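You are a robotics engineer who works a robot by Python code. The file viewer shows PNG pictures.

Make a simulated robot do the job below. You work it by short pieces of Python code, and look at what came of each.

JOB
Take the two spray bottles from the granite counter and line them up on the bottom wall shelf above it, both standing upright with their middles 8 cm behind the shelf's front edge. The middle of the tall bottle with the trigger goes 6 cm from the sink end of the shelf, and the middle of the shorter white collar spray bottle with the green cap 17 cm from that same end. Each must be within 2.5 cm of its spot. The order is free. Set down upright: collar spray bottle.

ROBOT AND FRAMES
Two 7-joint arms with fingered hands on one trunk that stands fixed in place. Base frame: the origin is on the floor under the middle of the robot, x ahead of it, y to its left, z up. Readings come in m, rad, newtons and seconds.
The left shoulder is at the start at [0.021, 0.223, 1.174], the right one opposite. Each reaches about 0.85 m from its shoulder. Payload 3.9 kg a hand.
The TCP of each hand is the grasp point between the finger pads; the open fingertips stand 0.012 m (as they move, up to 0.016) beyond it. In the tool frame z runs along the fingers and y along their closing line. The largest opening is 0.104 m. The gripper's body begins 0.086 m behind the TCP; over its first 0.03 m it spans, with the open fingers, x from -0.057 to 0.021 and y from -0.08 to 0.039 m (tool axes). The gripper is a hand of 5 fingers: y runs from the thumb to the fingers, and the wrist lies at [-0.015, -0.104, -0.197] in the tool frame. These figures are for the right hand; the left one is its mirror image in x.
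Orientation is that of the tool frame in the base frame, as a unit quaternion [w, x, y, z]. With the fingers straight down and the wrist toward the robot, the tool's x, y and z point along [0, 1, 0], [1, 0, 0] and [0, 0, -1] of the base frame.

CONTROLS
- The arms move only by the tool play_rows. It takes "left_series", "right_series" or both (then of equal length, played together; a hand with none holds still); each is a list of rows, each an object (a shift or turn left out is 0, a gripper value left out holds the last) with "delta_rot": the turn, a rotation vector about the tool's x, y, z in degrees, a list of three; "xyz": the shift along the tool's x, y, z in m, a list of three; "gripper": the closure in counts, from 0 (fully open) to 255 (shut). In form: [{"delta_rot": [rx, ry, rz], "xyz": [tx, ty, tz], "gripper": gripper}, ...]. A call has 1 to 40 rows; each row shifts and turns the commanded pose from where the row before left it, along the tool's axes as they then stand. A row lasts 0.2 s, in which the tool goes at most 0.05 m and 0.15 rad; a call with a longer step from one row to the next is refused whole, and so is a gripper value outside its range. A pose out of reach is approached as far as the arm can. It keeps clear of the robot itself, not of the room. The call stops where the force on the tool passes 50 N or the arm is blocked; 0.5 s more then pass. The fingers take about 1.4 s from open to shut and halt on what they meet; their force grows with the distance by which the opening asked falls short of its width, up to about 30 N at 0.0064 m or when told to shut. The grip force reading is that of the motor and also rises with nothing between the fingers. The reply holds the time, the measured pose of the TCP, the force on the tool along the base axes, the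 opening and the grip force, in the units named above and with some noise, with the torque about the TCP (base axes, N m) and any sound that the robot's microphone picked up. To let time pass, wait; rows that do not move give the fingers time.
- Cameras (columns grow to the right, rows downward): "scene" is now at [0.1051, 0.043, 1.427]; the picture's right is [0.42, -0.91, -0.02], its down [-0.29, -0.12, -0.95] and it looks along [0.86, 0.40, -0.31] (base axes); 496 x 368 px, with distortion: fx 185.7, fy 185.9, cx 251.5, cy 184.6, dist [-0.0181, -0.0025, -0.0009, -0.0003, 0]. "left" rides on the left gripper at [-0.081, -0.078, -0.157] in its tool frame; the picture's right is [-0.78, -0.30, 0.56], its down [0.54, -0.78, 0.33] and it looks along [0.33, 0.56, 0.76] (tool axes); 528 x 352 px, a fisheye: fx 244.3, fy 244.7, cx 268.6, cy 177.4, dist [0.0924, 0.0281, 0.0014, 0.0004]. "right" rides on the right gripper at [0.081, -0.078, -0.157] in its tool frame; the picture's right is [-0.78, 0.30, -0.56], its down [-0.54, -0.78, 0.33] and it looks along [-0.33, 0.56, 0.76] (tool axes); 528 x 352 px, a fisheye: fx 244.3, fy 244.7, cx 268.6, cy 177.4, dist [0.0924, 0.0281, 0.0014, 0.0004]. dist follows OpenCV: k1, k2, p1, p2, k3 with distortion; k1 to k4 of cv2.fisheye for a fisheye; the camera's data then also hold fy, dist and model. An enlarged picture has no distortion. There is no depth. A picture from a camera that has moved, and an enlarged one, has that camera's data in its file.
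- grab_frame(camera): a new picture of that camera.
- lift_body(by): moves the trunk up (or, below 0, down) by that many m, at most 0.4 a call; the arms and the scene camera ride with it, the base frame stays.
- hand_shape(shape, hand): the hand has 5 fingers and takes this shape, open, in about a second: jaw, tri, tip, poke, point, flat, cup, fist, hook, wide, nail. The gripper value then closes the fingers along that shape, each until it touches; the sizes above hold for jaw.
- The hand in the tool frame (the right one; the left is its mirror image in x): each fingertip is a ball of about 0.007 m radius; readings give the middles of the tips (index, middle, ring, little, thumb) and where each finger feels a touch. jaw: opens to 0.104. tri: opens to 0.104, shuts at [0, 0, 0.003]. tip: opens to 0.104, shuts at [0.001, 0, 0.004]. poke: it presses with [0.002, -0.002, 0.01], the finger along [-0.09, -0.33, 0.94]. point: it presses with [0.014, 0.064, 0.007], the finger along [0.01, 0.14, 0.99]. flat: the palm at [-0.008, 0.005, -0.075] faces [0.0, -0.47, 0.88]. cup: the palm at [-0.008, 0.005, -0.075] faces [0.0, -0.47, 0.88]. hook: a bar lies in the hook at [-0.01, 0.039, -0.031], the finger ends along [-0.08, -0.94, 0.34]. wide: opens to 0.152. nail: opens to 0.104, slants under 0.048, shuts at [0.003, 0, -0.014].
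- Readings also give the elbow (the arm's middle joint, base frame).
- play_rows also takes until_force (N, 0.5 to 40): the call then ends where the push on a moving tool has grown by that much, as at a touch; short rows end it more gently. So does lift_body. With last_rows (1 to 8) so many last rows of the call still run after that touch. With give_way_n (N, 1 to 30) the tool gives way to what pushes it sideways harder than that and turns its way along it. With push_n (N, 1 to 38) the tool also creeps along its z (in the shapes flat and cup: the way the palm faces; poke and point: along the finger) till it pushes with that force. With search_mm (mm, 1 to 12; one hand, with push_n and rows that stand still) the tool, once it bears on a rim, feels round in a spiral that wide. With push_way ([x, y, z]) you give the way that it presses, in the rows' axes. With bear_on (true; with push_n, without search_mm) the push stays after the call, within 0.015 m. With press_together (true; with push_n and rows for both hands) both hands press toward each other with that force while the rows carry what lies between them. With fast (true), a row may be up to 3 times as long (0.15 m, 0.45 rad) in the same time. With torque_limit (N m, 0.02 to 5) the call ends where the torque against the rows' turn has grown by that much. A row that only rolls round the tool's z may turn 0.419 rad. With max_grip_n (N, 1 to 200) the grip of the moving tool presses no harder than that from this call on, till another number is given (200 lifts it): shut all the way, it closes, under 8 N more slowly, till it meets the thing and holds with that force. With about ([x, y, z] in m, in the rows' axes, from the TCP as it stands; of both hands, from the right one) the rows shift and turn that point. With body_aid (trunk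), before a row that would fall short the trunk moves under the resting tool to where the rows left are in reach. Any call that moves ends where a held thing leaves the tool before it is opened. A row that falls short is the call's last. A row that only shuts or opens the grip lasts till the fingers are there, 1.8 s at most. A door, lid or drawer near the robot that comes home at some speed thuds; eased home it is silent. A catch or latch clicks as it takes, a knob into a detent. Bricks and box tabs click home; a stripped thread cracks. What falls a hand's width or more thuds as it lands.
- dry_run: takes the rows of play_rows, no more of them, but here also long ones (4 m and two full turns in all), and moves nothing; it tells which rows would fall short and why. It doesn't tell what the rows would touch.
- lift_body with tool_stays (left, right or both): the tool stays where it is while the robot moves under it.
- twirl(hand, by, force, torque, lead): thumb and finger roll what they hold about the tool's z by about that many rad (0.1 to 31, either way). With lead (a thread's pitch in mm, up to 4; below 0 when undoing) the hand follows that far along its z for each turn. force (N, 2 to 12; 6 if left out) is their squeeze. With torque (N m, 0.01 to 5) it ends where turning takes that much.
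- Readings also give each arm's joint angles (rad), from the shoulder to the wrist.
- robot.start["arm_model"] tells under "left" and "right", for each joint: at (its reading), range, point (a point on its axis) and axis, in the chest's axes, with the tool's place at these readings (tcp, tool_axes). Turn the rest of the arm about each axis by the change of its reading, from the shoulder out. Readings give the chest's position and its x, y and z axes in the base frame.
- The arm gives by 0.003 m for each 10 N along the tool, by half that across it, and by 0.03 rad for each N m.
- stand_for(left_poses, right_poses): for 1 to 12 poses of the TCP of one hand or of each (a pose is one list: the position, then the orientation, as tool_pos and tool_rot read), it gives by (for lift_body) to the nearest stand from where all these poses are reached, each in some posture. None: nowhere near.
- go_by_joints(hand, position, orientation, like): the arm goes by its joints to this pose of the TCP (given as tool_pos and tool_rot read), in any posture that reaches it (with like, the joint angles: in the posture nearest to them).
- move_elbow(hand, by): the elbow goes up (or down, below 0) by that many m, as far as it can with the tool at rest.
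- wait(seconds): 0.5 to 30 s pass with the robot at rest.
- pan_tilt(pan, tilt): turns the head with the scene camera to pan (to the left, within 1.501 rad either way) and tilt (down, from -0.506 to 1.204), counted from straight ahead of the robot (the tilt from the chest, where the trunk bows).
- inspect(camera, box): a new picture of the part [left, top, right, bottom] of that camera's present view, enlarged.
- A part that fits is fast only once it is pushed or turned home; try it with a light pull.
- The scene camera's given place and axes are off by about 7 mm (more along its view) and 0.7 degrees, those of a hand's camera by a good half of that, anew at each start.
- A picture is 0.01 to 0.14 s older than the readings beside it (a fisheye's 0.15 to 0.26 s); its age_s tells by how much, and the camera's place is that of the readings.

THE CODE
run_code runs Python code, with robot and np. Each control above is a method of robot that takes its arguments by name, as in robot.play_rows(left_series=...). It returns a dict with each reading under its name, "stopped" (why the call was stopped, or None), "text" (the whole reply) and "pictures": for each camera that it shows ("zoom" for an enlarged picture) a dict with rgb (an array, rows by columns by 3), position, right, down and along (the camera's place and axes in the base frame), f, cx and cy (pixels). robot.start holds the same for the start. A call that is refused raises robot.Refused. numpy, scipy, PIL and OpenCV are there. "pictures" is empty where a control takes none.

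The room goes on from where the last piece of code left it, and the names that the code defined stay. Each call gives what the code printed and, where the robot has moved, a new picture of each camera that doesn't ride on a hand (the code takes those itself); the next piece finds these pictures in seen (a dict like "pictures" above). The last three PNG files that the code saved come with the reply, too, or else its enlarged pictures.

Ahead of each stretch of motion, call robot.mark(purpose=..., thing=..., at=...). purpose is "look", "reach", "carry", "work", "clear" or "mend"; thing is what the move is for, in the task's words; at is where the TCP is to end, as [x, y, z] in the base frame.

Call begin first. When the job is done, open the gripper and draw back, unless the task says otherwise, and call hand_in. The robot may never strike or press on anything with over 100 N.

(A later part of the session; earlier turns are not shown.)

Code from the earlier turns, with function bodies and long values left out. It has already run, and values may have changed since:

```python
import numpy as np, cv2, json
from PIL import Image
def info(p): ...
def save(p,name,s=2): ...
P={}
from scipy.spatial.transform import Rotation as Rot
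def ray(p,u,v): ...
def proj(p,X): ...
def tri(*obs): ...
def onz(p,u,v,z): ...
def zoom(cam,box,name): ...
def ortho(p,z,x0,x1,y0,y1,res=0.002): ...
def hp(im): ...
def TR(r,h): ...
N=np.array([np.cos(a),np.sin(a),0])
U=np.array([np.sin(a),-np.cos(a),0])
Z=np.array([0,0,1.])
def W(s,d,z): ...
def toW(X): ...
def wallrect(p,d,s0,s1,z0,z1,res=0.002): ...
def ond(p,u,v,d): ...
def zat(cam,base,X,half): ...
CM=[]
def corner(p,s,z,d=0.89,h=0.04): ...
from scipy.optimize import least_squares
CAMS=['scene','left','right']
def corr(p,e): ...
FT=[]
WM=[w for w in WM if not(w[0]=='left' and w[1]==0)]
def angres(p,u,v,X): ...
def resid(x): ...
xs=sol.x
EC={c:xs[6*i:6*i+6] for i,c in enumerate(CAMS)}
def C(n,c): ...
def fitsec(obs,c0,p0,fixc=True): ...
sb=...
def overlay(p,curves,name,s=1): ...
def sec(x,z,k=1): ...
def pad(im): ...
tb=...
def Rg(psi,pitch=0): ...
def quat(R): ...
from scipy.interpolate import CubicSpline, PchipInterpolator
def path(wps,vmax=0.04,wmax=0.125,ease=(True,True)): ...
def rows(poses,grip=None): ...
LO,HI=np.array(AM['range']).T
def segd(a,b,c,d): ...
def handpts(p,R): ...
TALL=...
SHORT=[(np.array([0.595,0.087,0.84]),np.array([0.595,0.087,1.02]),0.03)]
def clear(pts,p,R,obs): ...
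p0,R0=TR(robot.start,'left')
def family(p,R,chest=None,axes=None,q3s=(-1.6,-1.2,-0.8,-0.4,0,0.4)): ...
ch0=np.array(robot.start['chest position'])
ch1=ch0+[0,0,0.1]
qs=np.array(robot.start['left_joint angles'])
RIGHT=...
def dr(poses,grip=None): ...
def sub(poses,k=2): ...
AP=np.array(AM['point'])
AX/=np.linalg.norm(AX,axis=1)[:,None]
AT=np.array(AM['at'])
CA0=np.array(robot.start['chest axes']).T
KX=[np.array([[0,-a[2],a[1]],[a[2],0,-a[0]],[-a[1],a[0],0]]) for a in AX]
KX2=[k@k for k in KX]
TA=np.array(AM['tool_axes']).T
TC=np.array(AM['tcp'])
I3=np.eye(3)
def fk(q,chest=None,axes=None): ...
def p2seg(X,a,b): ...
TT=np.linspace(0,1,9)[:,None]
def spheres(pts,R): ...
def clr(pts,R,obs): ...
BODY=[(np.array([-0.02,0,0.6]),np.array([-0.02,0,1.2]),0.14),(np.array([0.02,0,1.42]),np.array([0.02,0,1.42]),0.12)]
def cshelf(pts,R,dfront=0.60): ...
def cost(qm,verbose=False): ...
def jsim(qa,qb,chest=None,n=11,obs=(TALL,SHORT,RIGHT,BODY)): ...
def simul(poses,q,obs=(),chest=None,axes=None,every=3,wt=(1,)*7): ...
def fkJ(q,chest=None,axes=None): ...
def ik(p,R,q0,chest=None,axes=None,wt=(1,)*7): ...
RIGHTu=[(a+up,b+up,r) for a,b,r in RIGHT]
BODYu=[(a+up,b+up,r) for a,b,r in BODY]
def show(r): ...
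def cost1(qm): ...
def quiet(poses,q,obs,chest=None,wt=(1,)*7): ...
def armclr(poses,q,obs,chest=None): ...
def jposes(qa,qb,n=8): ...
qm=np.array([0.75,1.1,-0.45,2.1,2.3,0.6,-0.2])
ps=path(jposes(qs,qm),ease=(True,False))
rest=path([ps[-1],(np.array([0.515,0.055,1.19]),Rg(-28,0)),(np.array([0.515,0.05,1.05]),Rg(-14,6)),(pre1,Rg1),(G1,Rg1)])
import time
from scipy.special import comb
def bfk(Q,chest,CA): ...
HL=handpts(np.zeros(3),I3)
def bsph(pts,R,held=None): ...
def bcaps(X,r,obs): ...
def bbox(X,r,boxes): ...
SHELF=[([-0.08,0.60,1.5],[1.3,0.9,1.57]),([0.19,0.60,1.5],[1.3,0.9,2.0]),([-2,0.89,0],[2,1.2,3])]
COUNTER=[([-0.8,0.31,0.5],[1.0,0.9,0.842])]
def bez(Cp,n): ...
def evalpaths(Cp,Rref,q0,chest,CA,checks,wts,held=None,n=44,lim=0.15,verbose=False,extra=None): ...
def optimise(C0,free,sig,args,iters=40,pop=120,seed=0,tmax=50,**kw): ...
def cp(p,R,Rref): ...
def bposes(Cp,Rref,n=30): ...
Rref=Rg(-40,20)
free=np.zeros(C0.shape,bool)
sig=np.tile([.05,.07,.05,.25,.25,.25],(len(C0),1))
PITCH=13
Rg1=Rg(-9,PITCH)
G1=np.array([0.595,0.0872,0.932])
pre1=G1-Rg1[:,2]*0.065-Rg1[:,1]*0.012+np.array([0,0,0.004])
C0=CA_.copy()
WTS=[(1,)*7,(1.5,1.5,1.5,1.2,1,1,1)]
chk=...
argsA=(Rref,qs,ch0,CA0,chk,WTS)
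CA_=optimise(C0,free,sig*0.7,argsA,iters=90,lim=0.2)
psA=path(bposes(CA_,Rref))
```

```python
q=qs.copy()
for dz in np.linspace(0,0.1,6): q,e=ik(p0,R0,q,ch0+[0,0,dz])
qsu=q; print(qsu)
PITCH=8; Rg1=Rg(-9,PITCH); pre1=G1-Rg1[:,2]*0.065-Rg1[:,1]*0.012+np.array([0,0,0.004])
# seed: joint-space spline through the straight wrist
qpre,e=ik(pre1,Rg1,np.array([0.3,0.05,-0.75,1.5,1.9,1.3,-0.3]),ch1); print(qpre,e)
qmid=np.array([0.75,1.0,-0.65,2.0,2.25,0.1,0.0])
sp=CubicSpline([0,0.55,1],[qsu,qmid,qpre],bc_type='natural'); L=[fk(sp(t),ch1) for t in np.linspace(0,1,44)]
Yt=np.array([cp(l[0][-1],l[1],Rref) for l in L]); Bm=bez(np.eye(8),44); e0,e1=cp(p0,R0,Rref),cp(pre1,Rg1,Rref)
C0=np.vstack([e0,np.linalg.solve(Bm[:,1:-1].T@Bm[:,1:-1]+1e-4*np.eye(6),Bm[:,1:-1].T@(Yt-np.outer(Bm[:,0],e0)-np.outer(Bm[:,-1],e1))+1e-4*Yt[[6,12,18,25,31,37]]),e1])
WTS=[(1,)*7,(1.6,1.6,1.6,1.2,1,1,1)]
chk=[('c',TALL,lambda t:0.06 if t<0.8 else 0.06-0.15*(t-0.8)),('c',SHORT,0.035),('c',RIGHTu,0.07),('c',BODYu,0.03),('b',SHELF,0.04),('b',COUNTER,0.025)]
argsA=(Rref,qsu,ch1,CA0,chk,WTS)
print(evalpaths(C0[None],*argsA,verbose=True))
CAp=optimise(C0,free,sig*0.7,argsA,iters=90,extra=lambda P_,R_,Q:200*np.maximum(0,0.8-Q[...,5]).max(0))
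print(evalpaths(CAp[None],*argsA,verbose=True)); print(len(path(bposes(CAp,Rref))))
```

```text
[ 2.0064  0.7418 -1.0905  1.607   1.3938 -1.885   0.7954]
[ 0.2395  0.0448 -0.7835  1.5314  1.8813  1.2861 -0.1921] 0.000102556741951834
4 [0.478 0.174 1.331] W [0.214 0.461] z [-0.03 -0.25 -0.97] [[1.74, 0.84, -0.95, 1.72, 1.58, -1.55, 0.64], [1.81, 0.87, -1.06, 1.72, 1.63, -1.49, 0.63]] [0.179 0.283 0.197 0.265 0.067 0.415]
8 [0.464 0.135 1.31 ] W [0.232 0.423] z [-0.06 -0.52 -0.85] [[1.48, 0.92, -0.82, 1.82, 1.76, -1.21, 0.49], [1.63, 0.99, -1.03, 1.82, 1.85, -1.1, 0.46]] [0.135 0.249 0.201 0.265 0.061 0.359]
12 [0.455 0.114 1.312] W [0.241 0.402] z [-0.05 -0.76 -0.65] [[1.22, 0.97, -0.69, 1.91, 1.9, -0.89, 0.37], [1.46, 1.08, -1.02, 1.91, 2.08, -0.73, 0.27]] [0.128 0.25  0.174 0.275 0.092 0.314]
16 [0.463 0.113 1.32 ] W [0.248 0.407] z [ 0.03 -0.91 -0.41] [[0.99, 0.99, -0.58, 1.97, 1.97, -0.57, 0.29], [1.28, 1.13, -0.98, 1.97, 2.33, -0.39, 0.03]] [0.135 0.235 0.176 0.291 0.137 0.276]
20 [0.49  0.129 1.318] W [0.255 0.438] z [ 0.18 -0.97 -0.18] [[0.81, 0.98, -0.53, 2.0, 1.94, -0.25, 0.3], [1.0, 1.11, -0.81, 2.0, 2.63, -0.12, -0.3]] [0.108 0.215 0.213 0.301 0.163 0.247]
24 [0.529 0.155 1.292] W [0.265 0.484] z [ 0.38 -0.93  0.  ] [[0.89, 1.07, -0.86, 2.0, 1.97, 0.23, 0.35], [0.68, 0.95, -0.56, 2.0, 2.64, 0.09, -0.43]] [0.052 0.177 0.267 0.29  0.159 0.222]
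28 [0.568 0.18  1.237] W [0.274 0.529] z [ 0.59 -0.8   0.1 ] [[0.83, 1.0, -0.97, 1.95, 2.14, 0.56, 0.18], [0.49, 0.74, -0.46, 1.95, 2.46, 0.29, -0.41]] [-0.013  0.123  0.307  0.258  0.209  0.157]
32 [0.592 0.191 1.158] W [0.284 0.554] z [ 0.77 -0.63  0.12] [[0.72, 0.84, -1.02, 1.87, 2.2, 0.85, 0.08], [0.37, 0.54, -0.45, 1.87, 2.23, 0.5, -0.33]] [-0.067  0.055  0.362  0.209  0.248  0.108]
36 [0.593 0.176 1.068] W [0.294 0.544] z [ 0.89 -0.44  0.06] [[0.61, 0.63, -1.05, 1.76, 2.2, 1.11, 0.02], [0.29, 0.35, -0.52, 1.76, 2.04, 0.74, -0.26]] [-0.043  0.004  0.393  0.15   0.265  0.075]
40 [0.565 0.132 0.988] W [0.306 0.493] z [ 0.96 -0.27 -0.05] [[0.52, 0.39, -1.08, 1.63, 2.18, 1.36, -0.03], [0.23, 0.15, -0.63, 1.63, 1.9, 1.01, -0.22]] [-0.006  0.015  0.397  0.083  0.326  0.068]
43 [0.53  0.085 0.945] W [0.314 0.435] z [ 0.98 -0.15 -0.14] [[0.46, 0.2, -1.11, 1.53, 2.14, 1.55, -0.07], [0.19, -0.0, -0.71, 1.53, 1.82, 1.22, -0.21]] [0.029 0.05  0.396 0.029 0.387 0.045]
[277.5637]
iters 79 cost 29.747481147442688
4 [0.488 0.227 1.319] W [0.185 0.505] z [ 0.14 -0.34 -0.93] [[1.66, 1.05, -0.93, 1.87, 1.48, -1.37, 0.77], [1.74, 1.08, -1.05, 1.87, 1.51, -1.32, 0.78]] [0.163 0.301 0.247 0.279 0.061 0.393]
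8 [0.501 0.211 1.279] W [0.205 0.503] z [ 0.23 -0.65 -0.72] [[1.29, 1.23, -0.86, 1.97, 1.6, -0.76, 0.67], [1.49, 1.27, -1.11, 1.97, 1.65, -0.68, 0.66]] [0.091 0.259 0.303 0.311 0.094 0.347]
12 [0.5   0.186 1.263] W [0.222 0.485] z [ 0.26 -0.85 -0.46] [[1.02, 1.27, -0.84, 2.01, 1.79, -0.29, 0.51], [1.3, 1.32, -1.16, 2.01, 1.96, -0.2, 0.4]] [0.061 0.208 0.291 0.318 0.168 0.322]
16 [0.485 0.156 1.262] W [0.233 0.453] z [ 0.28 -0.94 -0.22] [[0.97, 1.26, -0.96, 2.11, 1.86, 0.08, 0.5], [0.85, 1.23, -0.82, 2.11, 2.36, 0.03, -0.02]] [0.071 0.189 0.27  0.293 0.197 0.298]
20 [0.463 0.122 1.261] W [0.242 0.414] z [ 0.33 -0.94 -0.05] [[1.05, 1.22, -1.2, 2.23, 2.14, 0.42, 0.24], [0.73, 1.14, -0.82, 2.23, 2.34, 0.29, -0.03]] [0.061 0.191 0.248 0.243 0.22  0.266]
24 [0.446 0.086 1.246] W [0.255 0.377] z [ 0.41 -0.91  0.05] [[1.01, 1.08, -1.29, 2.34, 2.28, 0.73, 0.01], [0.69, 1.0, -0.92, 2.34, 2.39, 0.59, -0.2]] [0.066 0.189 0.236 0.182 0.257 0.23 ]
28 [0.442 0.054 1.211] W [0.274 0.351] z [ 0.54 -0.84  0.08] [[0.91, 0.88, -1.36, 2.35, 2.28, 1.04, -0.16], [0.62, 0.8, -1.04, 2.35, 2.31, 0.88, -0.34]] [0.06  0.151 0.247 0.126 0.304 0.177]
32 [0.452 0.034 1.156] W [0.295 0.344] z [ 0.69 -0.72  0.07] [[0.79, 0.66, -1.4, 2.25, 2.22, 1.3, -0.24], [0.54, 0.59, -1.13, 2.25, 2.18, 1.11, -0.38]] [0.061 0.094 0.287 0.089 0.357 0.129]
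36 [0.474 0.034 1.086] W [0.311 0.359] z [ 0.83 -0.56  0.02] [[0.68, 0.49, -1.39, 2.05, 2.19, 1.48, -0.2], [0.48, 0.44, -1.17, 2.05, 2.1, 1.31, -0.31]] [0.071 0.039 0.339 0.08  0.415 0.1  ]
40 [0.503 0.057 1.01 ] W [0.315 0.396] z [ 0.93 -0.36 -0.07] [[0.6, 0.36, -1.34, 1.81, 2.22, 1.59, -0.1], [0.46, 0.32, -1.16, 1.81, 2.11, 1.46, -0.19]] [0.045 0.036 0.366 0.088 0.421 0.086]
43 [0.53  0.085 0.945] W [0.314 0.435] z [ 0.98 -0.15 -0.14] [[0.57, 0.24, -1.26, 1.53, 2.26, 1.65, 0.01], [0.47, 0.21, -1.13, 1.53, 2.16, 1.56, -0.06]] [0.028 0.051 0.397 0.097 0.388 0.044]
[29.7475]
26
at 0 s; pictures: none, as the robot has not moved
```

```python
robot.mark(purpose='reach',thing='collar spray bottle',at=[float(v) for v in pre1])
r=robot.lift_body(by=0.1,tool_stays='left'); print(r['text']); show(r)
for c in ['scene','left','right']:
    P[c+'1']=robot.grab_frame(camera=c)['pictures'][c]
pc,Rc=TR(r,'left'); qc=np.array(r['left_joint angles']); chc=np.array(r['chest position']); CAc=np.array(r['chest axes']).T
CAp[0]=cp(pc,Rc,Rref); psA=path(bposes(CAp,Rref))
print(len(psA),dr(psA+[(G1,Rg1)]),'| probe for the turned-over wrist:',dr(psA+[(G1,Rg1),(G1,Rg(-9,-15))]))
print(evalpaths(CAp[None],Rref,qc,chc,CAc,chk,WTS,verbose=True))
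```

```text
clock: 2.2
left_tool_pos: [0.4746, 0.2251, 1.3843]
left_tool_rot: [-0.002, 0.707, 0.708, -0.002]
left_ft_force: [0.1, 0.5, 0.7]
left_wrist_torque: [0.03, 0.0, -0.02]
left_finger_gap: 0.1036
left_gripper_force: 0.1
left_shape: jaw
left_fingertips: [[-0.0067, 0.058, 0.0029], [0.0109, 0.0582, 0.0038], [0.0276, 0.0595, 0.0], [0.0433, 0.0571, -0.0185], [-0.0006, -0.0592, 0.0016]]
left_joint angles: [1.974, 0.73, -1.11, 1.576, 1.386, -1.864, 0.778]
left_elbow: [0.2449, 0.4266, 1.3831]
right_tool_pos: [0.4656, -0.1087, 1.4857]
right_tool_rot: [0.0, 0.707, 0.707, -0.001]
right_ft_force: [-0.8, -0.1, 1.2]
right_wrist_torque: [0.0, -0.01, 0.0]
right_finger_gap: 0.1035
right_gripper_force: 0.0
right_shape: jaw
right_fingertips: [[0.0061, 0.0582, 0.0026], [-0.0116, 0.06, 0.0044], [-0.0278, 0.0587, -0.0001], [-0.0431, 0.0572, -0.0193], [0.0006, -0.0588, 0.0019]]
right_joint angles: [2.321, 0.372, -1.361, 1.176, -1.574, 1.838, -2.325]
right_elbow: [0.2352, -0.325, 1.4899]
trunk travel left (down, up): [-0.389, 0.002]
chest position: [-0.0283, 0.0003, 1.2738]
chest axes: [[1.0, 0.0, -0.0017], [0.0, 1.0, -0.0006], [0.0017, 0.0006, 1.0]]
head pan, tilt: [0.431, 0.278]
stopped None t 2.2 pos [0.4746, 0.2251, 1.3843] W [0.1764 0.4948 1.3843] F [0.1, 0.5, 0.7] T [0.03, 0.0, -0.02] gap 0.1036 gf 0.1
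 yaw -180.0 pitch 89.7 roll -0.3 q [1.974, 0.73, -1.11, 1.576, 1.386, -1.864, 0.778] elb [0.2449, 0.4266, 1.3831] chest [-0.0283, 0.0003, 1.2738]
26 every row is in reach | probe for the turned-over wrist: every row is in reach
4 [0.488 0.227 1.319] W [0.184 0.505] z [ 0.14 -0.34 -0.93] [[1.63, 1.03, -0.96, 1.83, 1.47, -1.36, 0.75], [1.71, 1.06, -1.08, 1.83, 1.51, -1.31, 0.75]] [0.163 0.301 0.247 0.279 0.061 0.395]
8 [0.501 0.211 1.279] W [0.205 0.503] z [ 0.23 -0.65 -0.73] [[1.27, 1.21, -0.88, 1.92, 1.6, -0.76, 0.64], [1.47, 1.25, -1.13, 1.92, 1.66, -0.68, 0.63]] [0.091 0.259 0.303 0.311 0.094 0.346]
12 [0.5   0.186 1.263] W [0.222 0.485] z [ 0.26 -0.85 -0.46] [[1.0, 1.23, -0.84, 1.97, 1.81, -0.31, 0.48], [1.26, 1.29, -1.16, 1.97, 2.0, -0.21, 0.34]] [0.061 0.208 0.291 0.316 0.168 0.318]
16 [0.485 0.156 1.262] W [0.233 0.453] z [ 0.28 -0.94 -0.22] [[0.86, 1.21, -0.86, 2.06, 1.89, 0.02, 0.45], [0.83, 1.2, -0.83, 2.06, 2.43, 0.01, -0.09]] [0.071 0.189 0.269 0.291 0.197 0.294]
20 [0.463 0.122 1.261] W [0.242 0.414] z [ 0.33 -0.94 -0.05] [[0.99, 1.19, -1.15, 2.19, 2.14, 0.38, 0.25], [0.68, 1.1, -0.78, 2.19, 2.39, 0.25, -0.1]] [0.061 0.191 0.248 0.243 0.22  0.256]
24 [0.446 0.086 1.246] W [0.255 0.377] z [ 0.41 -0.91  0.05] [[0.95, 1.07, -1.26, 2.3, 2.28, 0.7, 0.01], [0.64, 0.97, -0.88, 2.3, 2.41, 0.55, -0.23]] [0.066 0.189 0.236 0.182 0.257 0.222]
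28 [0.442 0.054 1.211] W [0.274 0.351] z [ 0.54 -0.84  0.08] [[0.86, 0.87, -1.33, 2.32, 2.29, 1.01, -0.16], [0.57, 0.78, -0.99, 2.32, 2.33, 0.83, -0.36]] [0.06  0.151 0.247 0.126 0.304 0.172]
32 [0.452 0.034 1.156] W [0.295 0.344] z [ 0.69 -0.72  0.07] [[0.75, 0.65, -1.37, 2.22, 2.23, 1.26, -0.23], [0.49, 0.58, -1.09, 2.22, 2.19, 1.07, -0.39]] [0.061 0.094 0.287 0.089 0.357 0.126]
36 [0.474 0.034 1.086] W [0.311 0.359] z [ 0.83 -0.56  0.02] [[0.64, 0.48, -1.36, 2.03, 2.2, 1.44, -0.2], [0.43, 0.42, -1.13, 2.03, 2.11, 1.26, -0.32]] [0.071 0.039 0.339 0.078 0.415 0.098]
40 [0.503 0.057 1.01 ] W [0.315 0.396] z [ 0.93 -0.36 -0.07] [[0.56, 0.36, -1.31, 1.78, 2.23, 1.55, -0.1], [0.41, 0.3, -1.12, 1.78, 2.11, 1.42, -0.2]] [0.045 0.036 0.366 0.083 0.421 0.084]
43 [0.53  0.085 0.945] W [0.314 0.435] z [ 0.98 -0.15 -0.14] [[0.53, 0.23, -1.24, 1.5, 2.26, 1.61, 0.0], [0.43, 0.19, -1.09, 1.5, 2.14, 1.52, -0.07]] [0.028 0.051 0.397 0.091 0.388 0.044]
[29.6519]
at 2 s; pictures: scene
```

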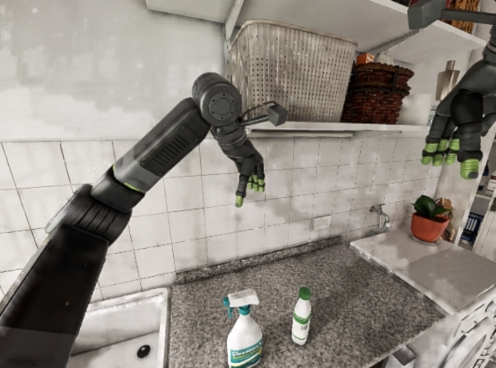

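```python
k=18
robot.mark(purpose='reach',thing='collar spray bottle',at=[float(v) for v in pre1])
rA=rows(psA,0)
r=robot.play_rows(left_series=rA[:k]); show(r); print('planned',psA[k][0])
def state(r): return TR(r,'left')+(np.array(r['left_joint angles']),np.array(r['chest position']),np.array(r['chest axes']).T)
pc,Rc,qc2,chc2,CAc2=state(r)
for wt in [(1,)*7,(1.3,1.3,1.3,1.1,1,1,1),(1.6,1.6,1.6,1.2,1,1,1),(2.2,2.2,2.2,1.5,1,1,1)]:
    q=qc.copy()
    for p,R in psA[1:k+1]: q,e=ik(p,R,q,chc,CAc.T,wt=wt)
    print(wt,q.round(2))
q=qc2.copy(); mins=[]
for p,R in psA[k+1:]:
    q,e=ik(p,R,q,chc2,CAc2.T); pts,Rr=fk(q,chc2,CAc2.T); X,rr=bsph(pts[None],Rr[None]); mins.append([bcaps(X,rr,TALL)[0],bcaps(X,rr,SHORT)[0],bbox(X,rr,COUNTER)[0],e])
print(np.array(mins).round(3),q)
ok=r['stopped'] is None and qc2[5]>0.5 and np.array(mins)[:,:3].min()>0.022
P['scene2']=robot.grab_frame(camera='scene')['pictures']['scene']; P['left2']=robot.grab_frame(camera='left')['pictures']['left']
if ok:
    r=robot.play_rows(left_series=rA[k:]); show(r); print('planned',psA[-1][0])
    P['scene3']=robot.grab_frame(camera='scene')['pictures']['scene']; P['left3']=robot.grab_frame(camera='left')['pictures']['left']
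    save(P['scene3'],'scene3.png',3); save(P['left3'],'left3.png',2)
else: save(P['scene2'],'scene2.png',3); save(P['left2'],'left2.png',2)
```

```text
stopped None t 6.9 pos [0.4519, 0.0295, 1.1604] W [0.2987 0.3404 1.1604] F [0.1, 0.4, -0.1] T [0.0, 0.0, 0.02] gap 0.1037 gf 0.1
 yaw -46.6 pitch -4.0 roll 16.5 q [0.756, 0.637, -1.363, 2.22, 2.244, 1.269, -0.258] elb [0.2007, 0.4037, 1.0757] chest [-0.0283, 0.0005, 1.2736]
planned [0.4517 0.0341 1.156 ]
(1, 1, 1, 1, 1, 1, 1) [ 0.74  0.65 -1.35  2.22  2.23  1.25 -0.24]
(1.3, 1.3, 1.3, 1.1, 1, 1, 1) [ 0.6   0.62 -1.21  2.22  2.21  1.16 -0.32]
(1.6, 1.6, 1.6, 1.2, 1, 1, 1) [ 0.52  0.59 -1.12  2.22  2.2   1.09 -0.37]
(2.2, 2.2, 2.2, 1.5, 1, 1, 1) [ 0.43  0.55 -1.02  2.22  2.19  1.02 -0.43]
[[0.069 0.062 0.152 0.   ]
 [0.071 0.038 0.135 0.   ]
 [0.055 0.035 0.121 0.   ]
 [0.046 0.037 0.108 0.   ]
 [0.038 0.039 0.078 0.   ]
 [0.032 0.046 0.055 0.   ]
 [0.03  0.05  0.044 0.   ]] [ 0.5321  0.2308 -1.2372  1.4977  2.2633  1.6119  0.0026]
stopped None t 8.7 pos [0.5297, 0.0829, 0.9486] W [0.3159 0.4332 0.9486] F [-0.9, 0.1, 0.0] T [-0.02, -0.03, -0.02] gap 0.1037 gf 0.1
 yaw -9.1 pitch 7.7 roll 0.2 q [0.541, 0.227, -1.248, 1.499, 2.265, 1.623, 0.003] elb [0.1814, 0.2803, 1.0007] chest [-0.0292, -0.0006, 1.2751]
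planned [0.5295 0.0854 0.945 ]
at 9 s; pictures: scene, scene3.png, left3.png
```

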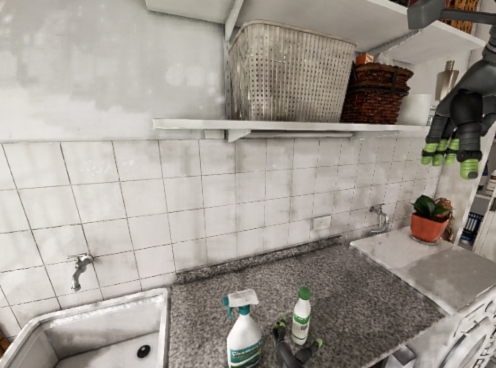

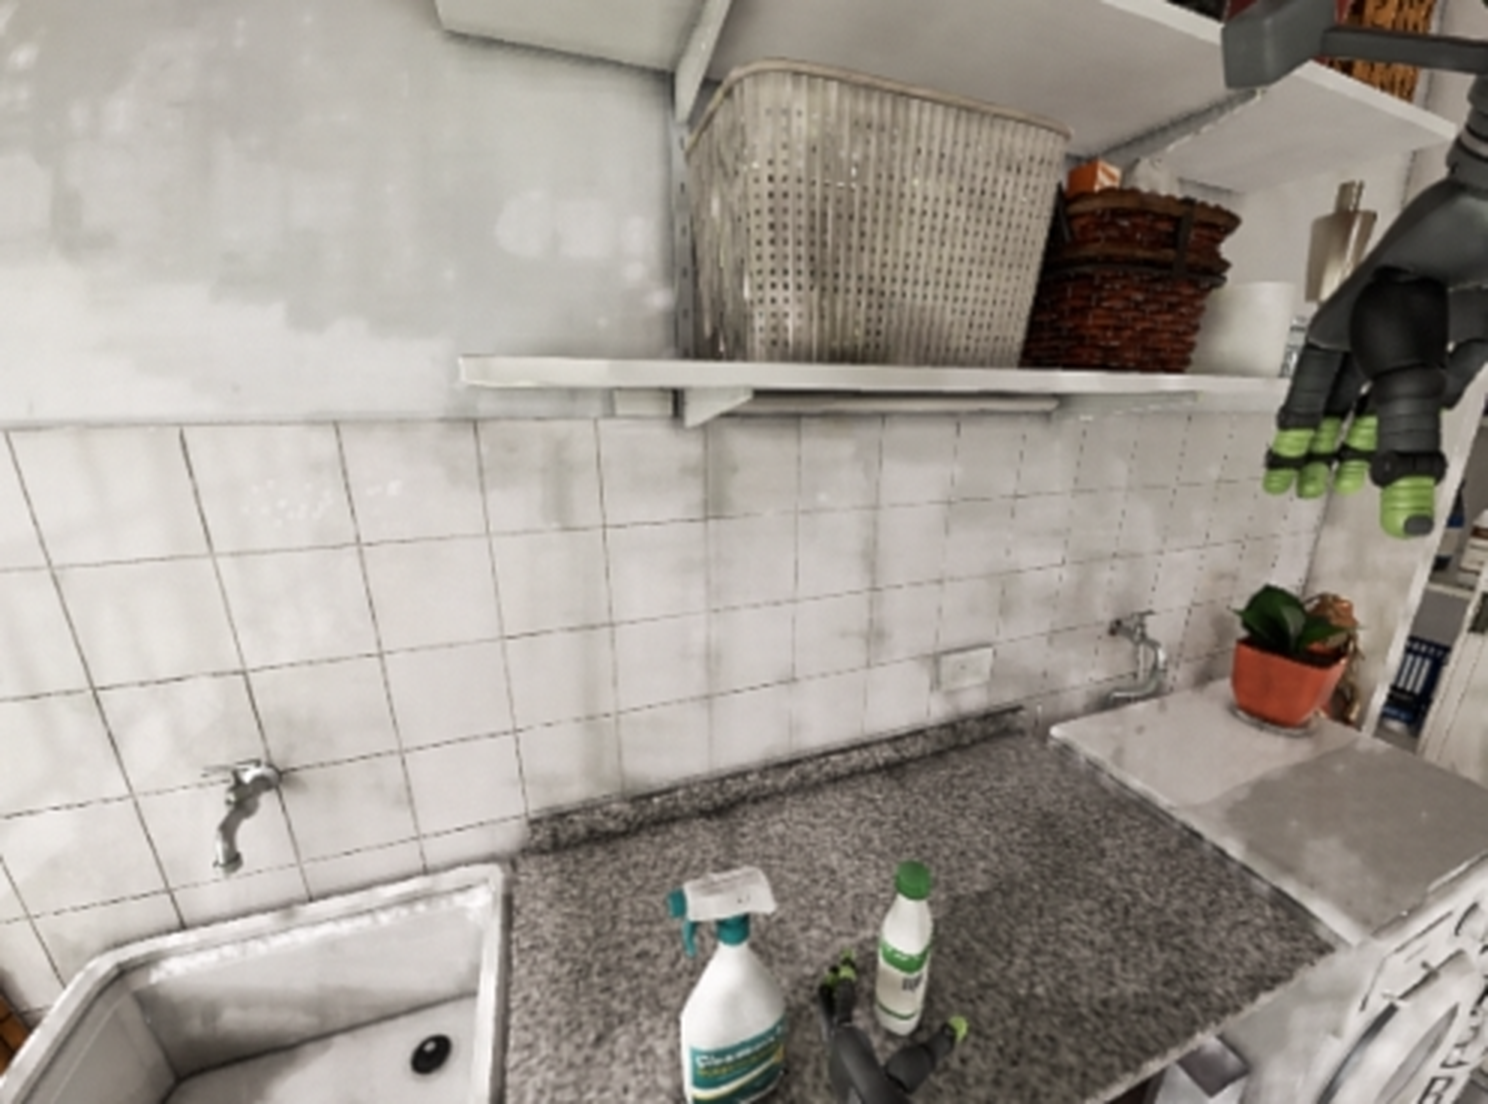

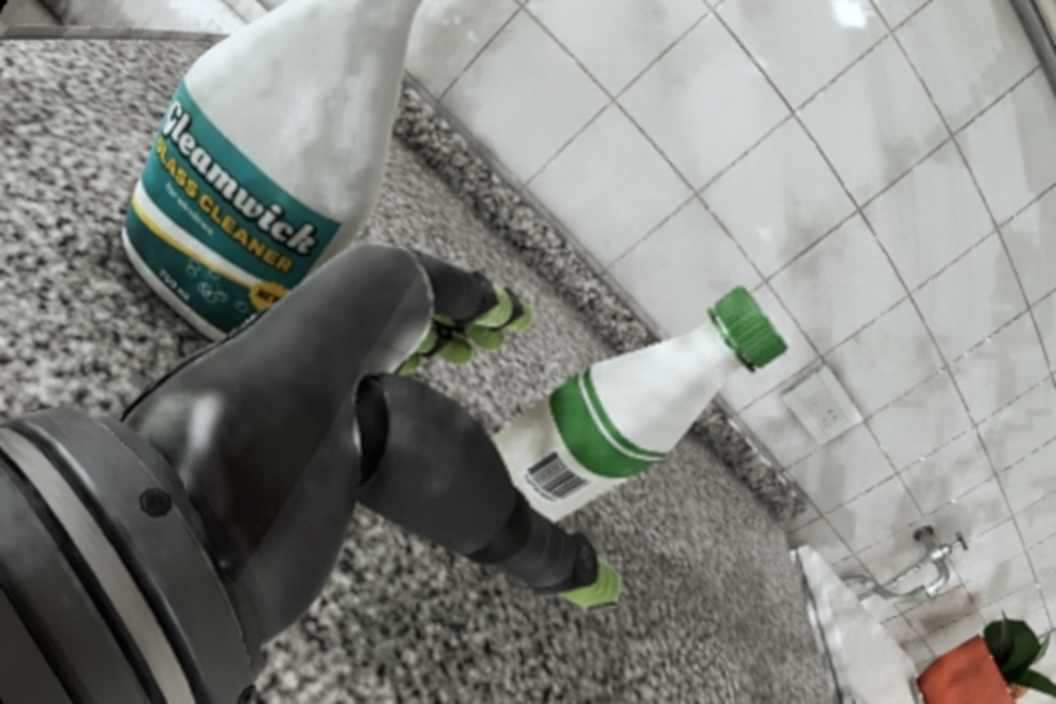

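```python
zoom('scene',[135,100,197,146],'se'); zoom('scene',[205,95,275,147],'sb'); zoom('scene',[130,0,290,120],'su')
o=overlay(C('left3','left'),[(sec(sb,z),(255,0,0)) for z in (0.845,sb[6])]+[(sec(tb,z),(255,0,0)) for z in (0.845,tb[6])]+[(sec([0.5949,0.0866,0.0205,0.0205,2,0,0],1.0418),(255,0,0))],None,2)
Image.fromarray(np.hstack([P['se']['rgb'],P['sb']['rgb'],P['su']['rgb']])).resize((1488*3//2//1,369*3//2)).save('shelf.png'); Image.fromarray(o).save('o3.png')
for c,n,lst in [('scene','scene3',[(-3,0),(-2,0),(-1,0),(0,0),(2,0),(-1,2),(2,2),(4,1)]),('left','left3',[(2,2),(3,1),(3,2),(4,1),(5,1),(4,0),(6,1)])]:
    for i,j in lst:
        s=0.0984+0.15*i; z=1.35-0.15*j; p=zat(c,P[n],W(s,0.8947,z),30)
        if p is None: continue
        ss,zz,q1,q2,im=corner(corr(p,EC[c]),s,z,0.8947); print(c,i,j,round(ss-s,4),round(zz-z,4),round(q1),round(q2))
        if min(q1,q2)>10: WM.append((c,i,j,p,*proj(corr(p,EC[c]),W(ss,0.8947,zz))[0]))
```

```text
se {'position': array([0.0839, 0.0416, 1.532 ]), 'right': array([ 0.4186, -0.9082, -0.001 ]), 'down': array([-0.25  , -0.1141, -0.9615]), 'along': array([ 0.8731,  0.4027, -0.2748]), 'f': 1458.7, 'cx': 924.9, 'cy': 671.2, 'age_s': 0.033, 'rgb': (369, 496, 3)}
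sb {'position': array([0.0839, 0.0416, 1.532 ]), 'right': array([ 0.4186, -0.9082, -0.001 ]), 'down': array([-0.25  , -0.1141, -0.9615]), 'along': array([ 0.8731,  0.4027, -0.2748]), 'f': 1309.4, 'cx': 329.3, 'cy': 633.6, 'age_s': 0.033, 'rgb': (369, 496, 3)}
su {'position': array([0.0839, 0.0416, 1.532 ]), 'right': array([ 0.4186, -0.9082, -0.001 ]), 'down': array([-0.25  , -0.1141, -0.9615]), 'along': array([ 0.8731,  0.4027, -0.2748]), 'f': 546.6, 'cx': 374.3, 'cy': 559.0, 'age_s': 0.033, 'rgb': (369, 496, 3)}
scene -3 0 0.0019 -0.0001 42 42
scene -2 0 0.0019 -0.0005 71 40
scene -1 0 0.0014 -0.0006 49 33
scene 0 0 0.0018 -0.0003 54 45
scene 2 0 0.002 -0.0007 27 24
scene -1 2 0.0018 -0.0001 58 57
scene 2 2 0.0022 -0.0012 53 56
scene 4 1 0.0027 -0.0011 40 50
left 2 2 -0.0059 -0.0038 67 53
left 3 1 -0.0066 -0.0059 45 48
left 3 2 -0.0077 -0.005 43 41
left 4 1 -0.0086 -0.0074 53 50
left 5 1 -0.0113 -0.009 44 37
left 4 0 -0.0071 -0.0091 60 41
left 6 1 -0.0152 -0.0104 45 39
at 9 s; pictures: sb.png, su.png, o3.png
```

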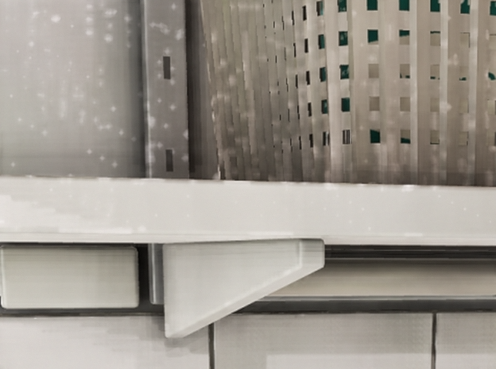

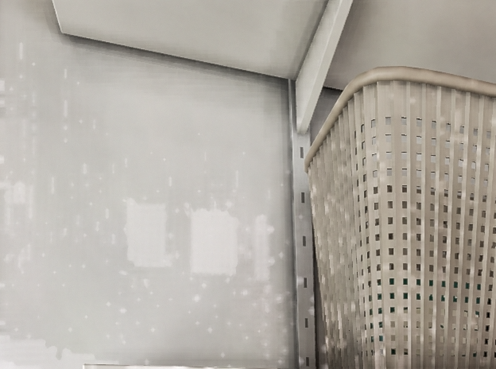

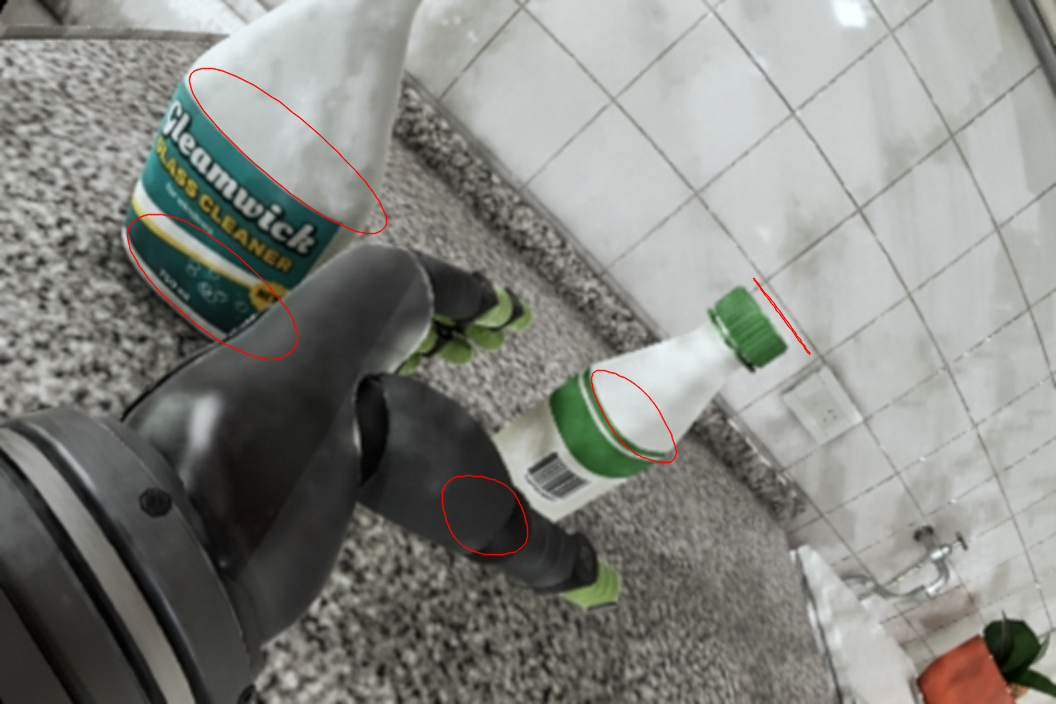

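```python
P['left3']=robot.grab_frame(camera='left')['pictures']['left']; print(info(P['left3']))
print('cap at',proj(C('left3','left'),[0.5949,0.0866,1.04]))
zoom('left',[335,125,415,205],'cap3'); zoom('left',[235,160,355,280],'body3')
Image.fromarray(P['se']['rgb']).resize((992,738),Image.LANCZOS).save('se.png')
```

```text
{'position': array([0.3735, 0.0286, 1.049 ]), 'right': array([ 0.6018, -0.3986,  0.6921]), 'down': array([ 0.1319, -0.8051, -0.5783]), 'along': array([ 0.7876,  0.4394, -0.432 ]), 'f': 244.3, 'cx': 268.6, 'cy': 177.4, 'fy': 244.7, 'dist': array([0.0924, 0.0281, 0.0014, 0.0004]), 'model': 'fisheye', 'age_s': 0.235, 'rgb': (352, 528, 3)}
cap at [[388.7855 158.6539]]
cap3 {'position': array([0.3735, 0.0286, 1.049 ]), 'right': array([ 0.6018, -0.3986,  0.6921]), 'down': array([ 0.1319, -0.8051, -0.5783]), 'along': array([ 0.7876,  0.4394, -0.432 ]), 'f': 1370.2, 'cx': -379.3, 'cy': 341.2, 'age_s': 0.235, 'rgb': (528, 528, 3)}
body3 {'position': array([0.3735, 0.0286, 1.049 ]), 'right': array([ 0.6018, -0.3986,  0.6921]), 'down': array([ 0.1319, -0.8051, -0.5783]), 'along': array([ 0.7876,  0.4394, -0.432 ]), 'f': 1006.4, 'cx': 144.8, 'cy': 73.5, 'age_s': 0.235, 'rgb': (528, 528, 3)}
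at 9 s; pictures: cap3.png, body3.png, se.png
```

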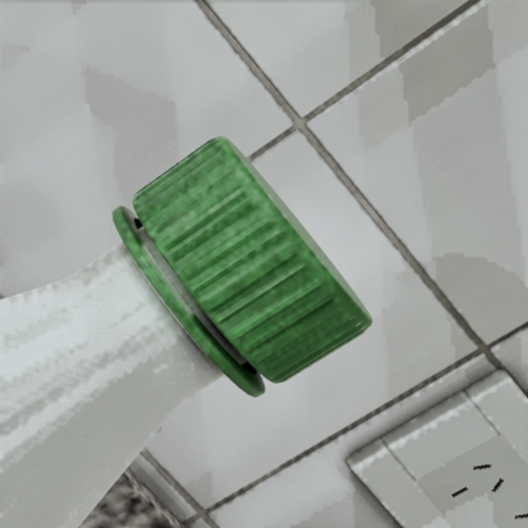

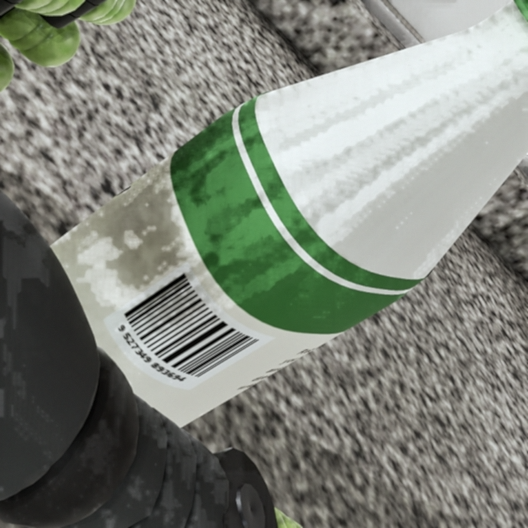

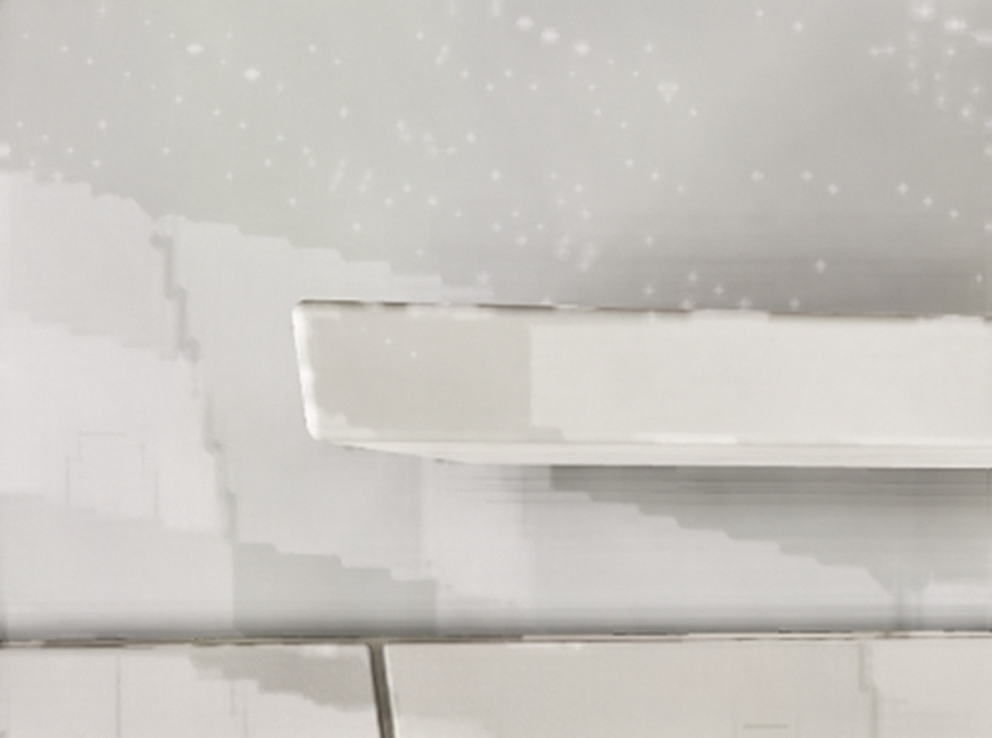

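```python
PTS={'cap':[('scene',P['bs'],267,48),('left',P['bl'],208,145),('right',P['br'],283,141),('left',P['cap3'],300,226)],
     'bracket_tip':[('scene',P['sb'],166,337),('left',P['zl2'],272,407)]}
PTS.pop('bracket_tip')
TOP=[('scene',P['zs3'],20,151),('scene',P['zs3'],200,166),('scene',P['zs3'],380,184),('left',P['zl2'],65,524),('left',P['zl2'],180,349),('left',P['zl2'],400,15),('scene',P['se'],152,150),('scene',P['se'],490,158),('scene',P['sb'],10,177),('scene',P['sb'],490,186)]
BOT=[('left',P['zl2'],150,510),('left',P['zl2'],247,350),('left',P['zl2'],455,3),('scene',P['se'],160,220),('scene',P['se'],490,223)]
def pk(c,p): return (c,)+tuple(np.round(p['position'],2))
def ba(x0=None):
    keys=sorted({pk(w[0],w[3]) for w in WM}|{pk(c,p) for m in CM for c,(p,u,v) in m.items()}|{pk(o[0],o[1]) for v in PTS.values() for o in v}|{pk(o[0],o[1]) for o in TOP+BOT}); ki={k:i for i,k in enumerate(keys)}
    names=list(PTS); n0=28+3*len(names)
    def res(x):
        e={c:x[6*i:6*i+6] for i,c in enumerate(CAMS)}; zc,ang,dw,s0,z0,pit,pit2,df,zt,zb=x[18:28]; pe=x[n0:].reshape(-1,6); r=[]; cache={}
        def cam(c,p):
            if id(p) not in cache: cache[id(p)]=corr(p,e[c]+pe[ki[pk(c,p)]])
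            return cache[id(p)]
        for c in CAMS:
            sg=(0.005,0.008) if c=='scene' else (0.0025,0.0055)
            r+=list(e[c][:3]/sg[0])+list(e[c][3:]/sg[1])
        r+=list((pe/[.0006,.0006,.0006,.0012,.0012,.0012]).ravel())
        n=np.array([np.cos(ang),np.sin(ang),0]); uu=np.array([np.sin(ang),-np.cos(ang),0])
        for c,i,j,p,u,v in WM: r+=list(angres(cam(c,p),u,v,(s0+pit*i)*uu+dw*n+(z0-pit2*j)*Z)/0.001)
        for m in CM:
            pts=[]
            for c,(p,u,v) in m.items():
                o,d=ray(cam(c,p),u,v); pts.append(o+d*(zc-o[2])/d[2])
            pts=np.array(pts); r+=list(((pts-pts.mean(0))[:,:2]/0.0008).ravel())
        for p,X,(u,v) in FT: r+=list(angres(cam('scene',p),u,v,X)/0.006)
        for k,nm in enumerate(names):
            for c,p,u,v in PTS[nm]: r+=list(angres(cam(c,p),u,v,x[28+3*k:31+3*k])/0.002)
        for L,zz in((TOP,zt),(BOT,zb)):
            for c,p,u,v in L:
                o,d=ray(cam(c,p),u,v); r.append(((o+d*(df-o@n)/(d@n))[2]-zz)/0.001)
        r.append((pit-pit2)/0.001); return np.array(r)
    x0=np.r_[xs[:25],0.61,1.563,1.542,np.concatenate([tri(*[(o[1],o[2],o[3]) for o in PTS[nm]])[0] for nm in names]),np.zeros(6*len(keys))]
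    s=least_squares(res,x0,x_scale=0.01,max_nfev=8); x=s.x; sd=np.sqrt(np.diag(np.linalg.inv(s.jac.T@s.jac)))
    print(x[:18].reshape(3,6)); print('zc,ang,dw,s0,z0,pit,pit2,df,zt,zb',x[18:28],np.degrees(x[19]),'cost',s.cost,len(s.fun)); print('sd',sd[18:28])
    for k,nm in enumerate(names): print(nm,x[28+3*k:31+3*k],sd[28+3*k:31+3*k])
    for k in keys: print(k,x[n0:].reshape(-1,6)[ki[k]])
    return x
xb=ba(); EC={c:xb[6*i:6*i+6] for i,c in enumerate(CAMS)}
a=xb[19]; N=np.array([np.cos(a),np.sin(a),0]); U=np.array([np.sin(a),-np.cos(a),0]); DW,DF,ZT,ZC=xb[20],xb[25],xb[26],xb[18]
print('corner front',toW(ond(C('se','scene'),146,153,DF)),toW(ond(C('se','scene'),155,218,DF)),'back',toW(ond(C('se','scene'),235,231,DW)))
print('upper shelf back corner',toW(ond(C('su','scene'),61,33,DW)),'basket rim back-left',[toW(ond(C('su','scene'),305,163,d)) for d in (0.82,0.87)],'rim front-left',[toW(ond(C('su','scene'),358,78,d)) for d in (0.62,0.66,0.7)])
print('basket base left',[toW(ond(C('sb','scene'),220,179,d)) for d in (0.8,0.85)],'front-left',[toW(ond(C('sb','scene'),315,180,d)) for d in (0.63,0.66,0.7)])
```

```text
[[ 0.0011 -0.0017  0.0051 -0.0035 -0.0048 -0.0076]
 [-0.0006  0.0052  0.0016 -0.0062 -0.0014 -0.008 ]
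 [ 0.0032 -0.0012 -0.0031  0.0092 -0.003  -0.0019]]
zc,ang,dw,s0,z0,pit,pit2,df,zt,zb [0.8357 0.7913 0.8956 0.0997 1.3476 0.1509 0.1511 0.6027 1.5597 1.5392] 45.336008371227855 cost 25.88663860552551 296
sd [0.0028 0.0023 0.0032 0.0017 0.0009 0.0007 0.0007 0.0044 0.0011 0.001 ]
cap [0.5957 0.0878 1.0367] [0.0015 0.001  0.0015]
('left', np.float64(0.37), np.float64(0.03), np.float64(1.05)) [ 0.0003  0.0002 -0.0006 -0.0005  0.0019  0.0003]
('left', np.float64(0.4), np.float64(0.14), np.float64(1.54)) [-0.0004  0.0001  0.0007  0.0002 -0.002  -0.0007]
('right', np.float64(0.39), np.float64(-0.03), np.float64(1.54)) [ 0.0002 -0.0001 -0.0002  0.0004 -0.0001 -0.0001]
('scene', np.float64(0.08), np.float64(0.04), np.float64(1.53)) [-0.     -0.0001  0.0001  0.0004 -0.0001  0.    ]
('scene', np.float64(0.11), np.float64(0.04), np.float64(1.43)) [ 0.      0.0001  0.     -0.0005  0.     -0.0002]
corner front [-0.0252  0.6027  1.5583] [-0.0251  0.6027  1.5399] back [-0.0249  0.8956  1.5387]
upper shelf back corner [-0.0358  0.8956  1.914 ] basket rim back-left [array([0.213 , 0.82  , 1.7993]), array([0.2254, 0.87  , 1.8176])] rim front-left [array([0.2113, 0.62  , 1.7936]), array([0.2248, 0.66  , 1.8135]), array([0.2383, 0.7   , 1.8333])]
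basket base left [array([0.2318, 0.8   , 1.5702]), array([0.2458, 0.85  , 1.5729])] front-left [array([0.2246, 0.63  , 1.5616]), array([0.2352, 0.66  , 1.5632]), array([0.2495, 0.7   , 1.5654])]
at 9 s; pictures: none, as the robot has not moved
```

```python
SE=-0.025
G1=np.array([0.5962,0.0877,0.925]); Rg1=Rg(-8,PITCH)
pc,Rc,qc,chc,CAc=state(r)
ps=path([(pc,Rc),(pc+(G1-pc)*np.array([0.45,0.8,0.7]),Rg1),(G1,Rg1)],vmax=0.022)
g=np.linspace(0,55,len(ps)-1)
robot.mark(purpose='reach',thing='collar spray bottle',at=[float(v) for v in G1])
r=robot.play_rows(left_series=rows(ps,g)); show(r)
pc,Rc,qc,chc,CAc=state(r); print('off',Rc.T@(G1-pc))
if r['stopped'] is None and np.linalg.norm(G1-pc)<0.006:
    r=robot.play_rows(left_series=[{'gripper':255}],max_grip_n=22); print(r['text']); show(r)
P['left4']=robot.grab_frame(camera='left')['pictures']['left']; save(P['left4'],'left4.png')
zoom('scene',[250,275,350,368],'g1')
```

```text
stopped None t 11.0 pos [0.5966, 0.0891, 0.9242] W [0.3617 0.4828 0.9242] F [1.3, 0.1, 0.3] T [0.01, 0.01, -0.03] gap 0.0818 gf 0.3
 yaw -8.0 pitch 8.0 roll -0.2 q [0.63, 0.126, -1.204, 1.168, 2.306, 1.454, 0.119] elb [0.21, 0.2483, 1.0142] chest [-0.0289, -0.0006, 1.2752]
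off [-0.0008 -0.0014 -0.0003]
clock: 12.9
left_tool_pos: [0.597, 0.0891, 0.9243]
left_tool_rot: [0.654, 0.052, 0.753, -0.047]
left_ft_force: [0.0, -0.9, -0.3]
left_mean force: [0.25, 0.19, 0.07]
left_wrist_torque: [0.02, 0.02, 0.0]
left_finger_gap: 0.0464
left_gripper_force: 22.8
left_shape: jaw
left_fingertips: [[-0.0062, 0.0275, 0.0041], [0.0115, 0.0284, 0.0025], [0.0277, 0.0294, -0.0003], [0.044, 0.0425, -0.0129], [0.0, -0.0332, 0.0033]]
left_touch: [[-0.0057, 0.0218, 0.0047], [0.0108, 0.0236, 0.0029], [0.0274, 0.0238, 0.0007], -, [0.0005, -0.0277, 0.0028]]
left_joint angles: [0.632, 0.126, -1.206, 1.168, 2.306, 1.454, 0.119]
left_elbow: [0.2092, 0.2468, 1.0165]
right_tool_pos: [0.4652, -0.1088, 1.4857]
right_tool_rot: [-0.001, 0.707, 0.707, 0.0]
right_ft_force: [-1.0, 0.8, 0.1]
right_mean force: [-0.02, 0.0, 0.16]
right_wrist_torque: [-0.01, 0.0, 0.01]
right_finger_gap: 0.1035
right_gripper_force: 0.0
right_shape: jaw
right_fingertips: [[0.0061, 0.0582, 0.0026], [-0.0116, 0.06, 0.0044], [-0.0278, 0.0587, -0.0001], [-0.0431, 0.0572, -0.0193], [0.0006, -0.0588, 0.0019]]
right_joint angles: [2.323, 0.37, -1.361, 1.178, -1.573, 1.838, -2.323]
right_elbow: [0.2368, -0.3235, 1.4932]
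left joints allow a turn about the tool's z of: [4.014, -1.396]
trunk travel left (down, up): [-0.389, 0.002]
chest position: [-0.0288, -0.0005, 1.2752]
chest axes: [[1.0, 0.0, -0.0017], [0.0, 1.0, 0.0004], [0.0017, -0.0004, 1.0]]
head pan, tilt: [0.431, 0.278]
stopped None t 12.9 pos [0.597, 0.0891, 0.9243] W [0.362  0.483  0.9243] F [0.0, -0.9, -0.3] T [0.02, 0.02, 0.0] gap 0.0464 gf 22.8
 yaw -8.1 pitch 8.0 roll -0.2 q [0.632, 0.126, -1.206, 1.168, 2.306, 1.454, 0.119] elb [0.2092, 0.2468, 1.0165] chest [-0.0288, -0.0005, 1.2752]
g1 {'position': array([0.0845, 0.0418, 1.532 ]), 'right': array([ 0.4186, -0.9082, -0.0011]), 'down': array([-0.2503, -0.1143, -0.9614]), 'along': array([ 0.873 ,  0.4027, -0.2752]), 'f': 696.1, 'cx': 60.1, 'cy': -340.6, 'age_s': 0.022, 'rgb': (369, 496, 3)}
at 13 s; pictures: scene, left4.png, g1.png
```

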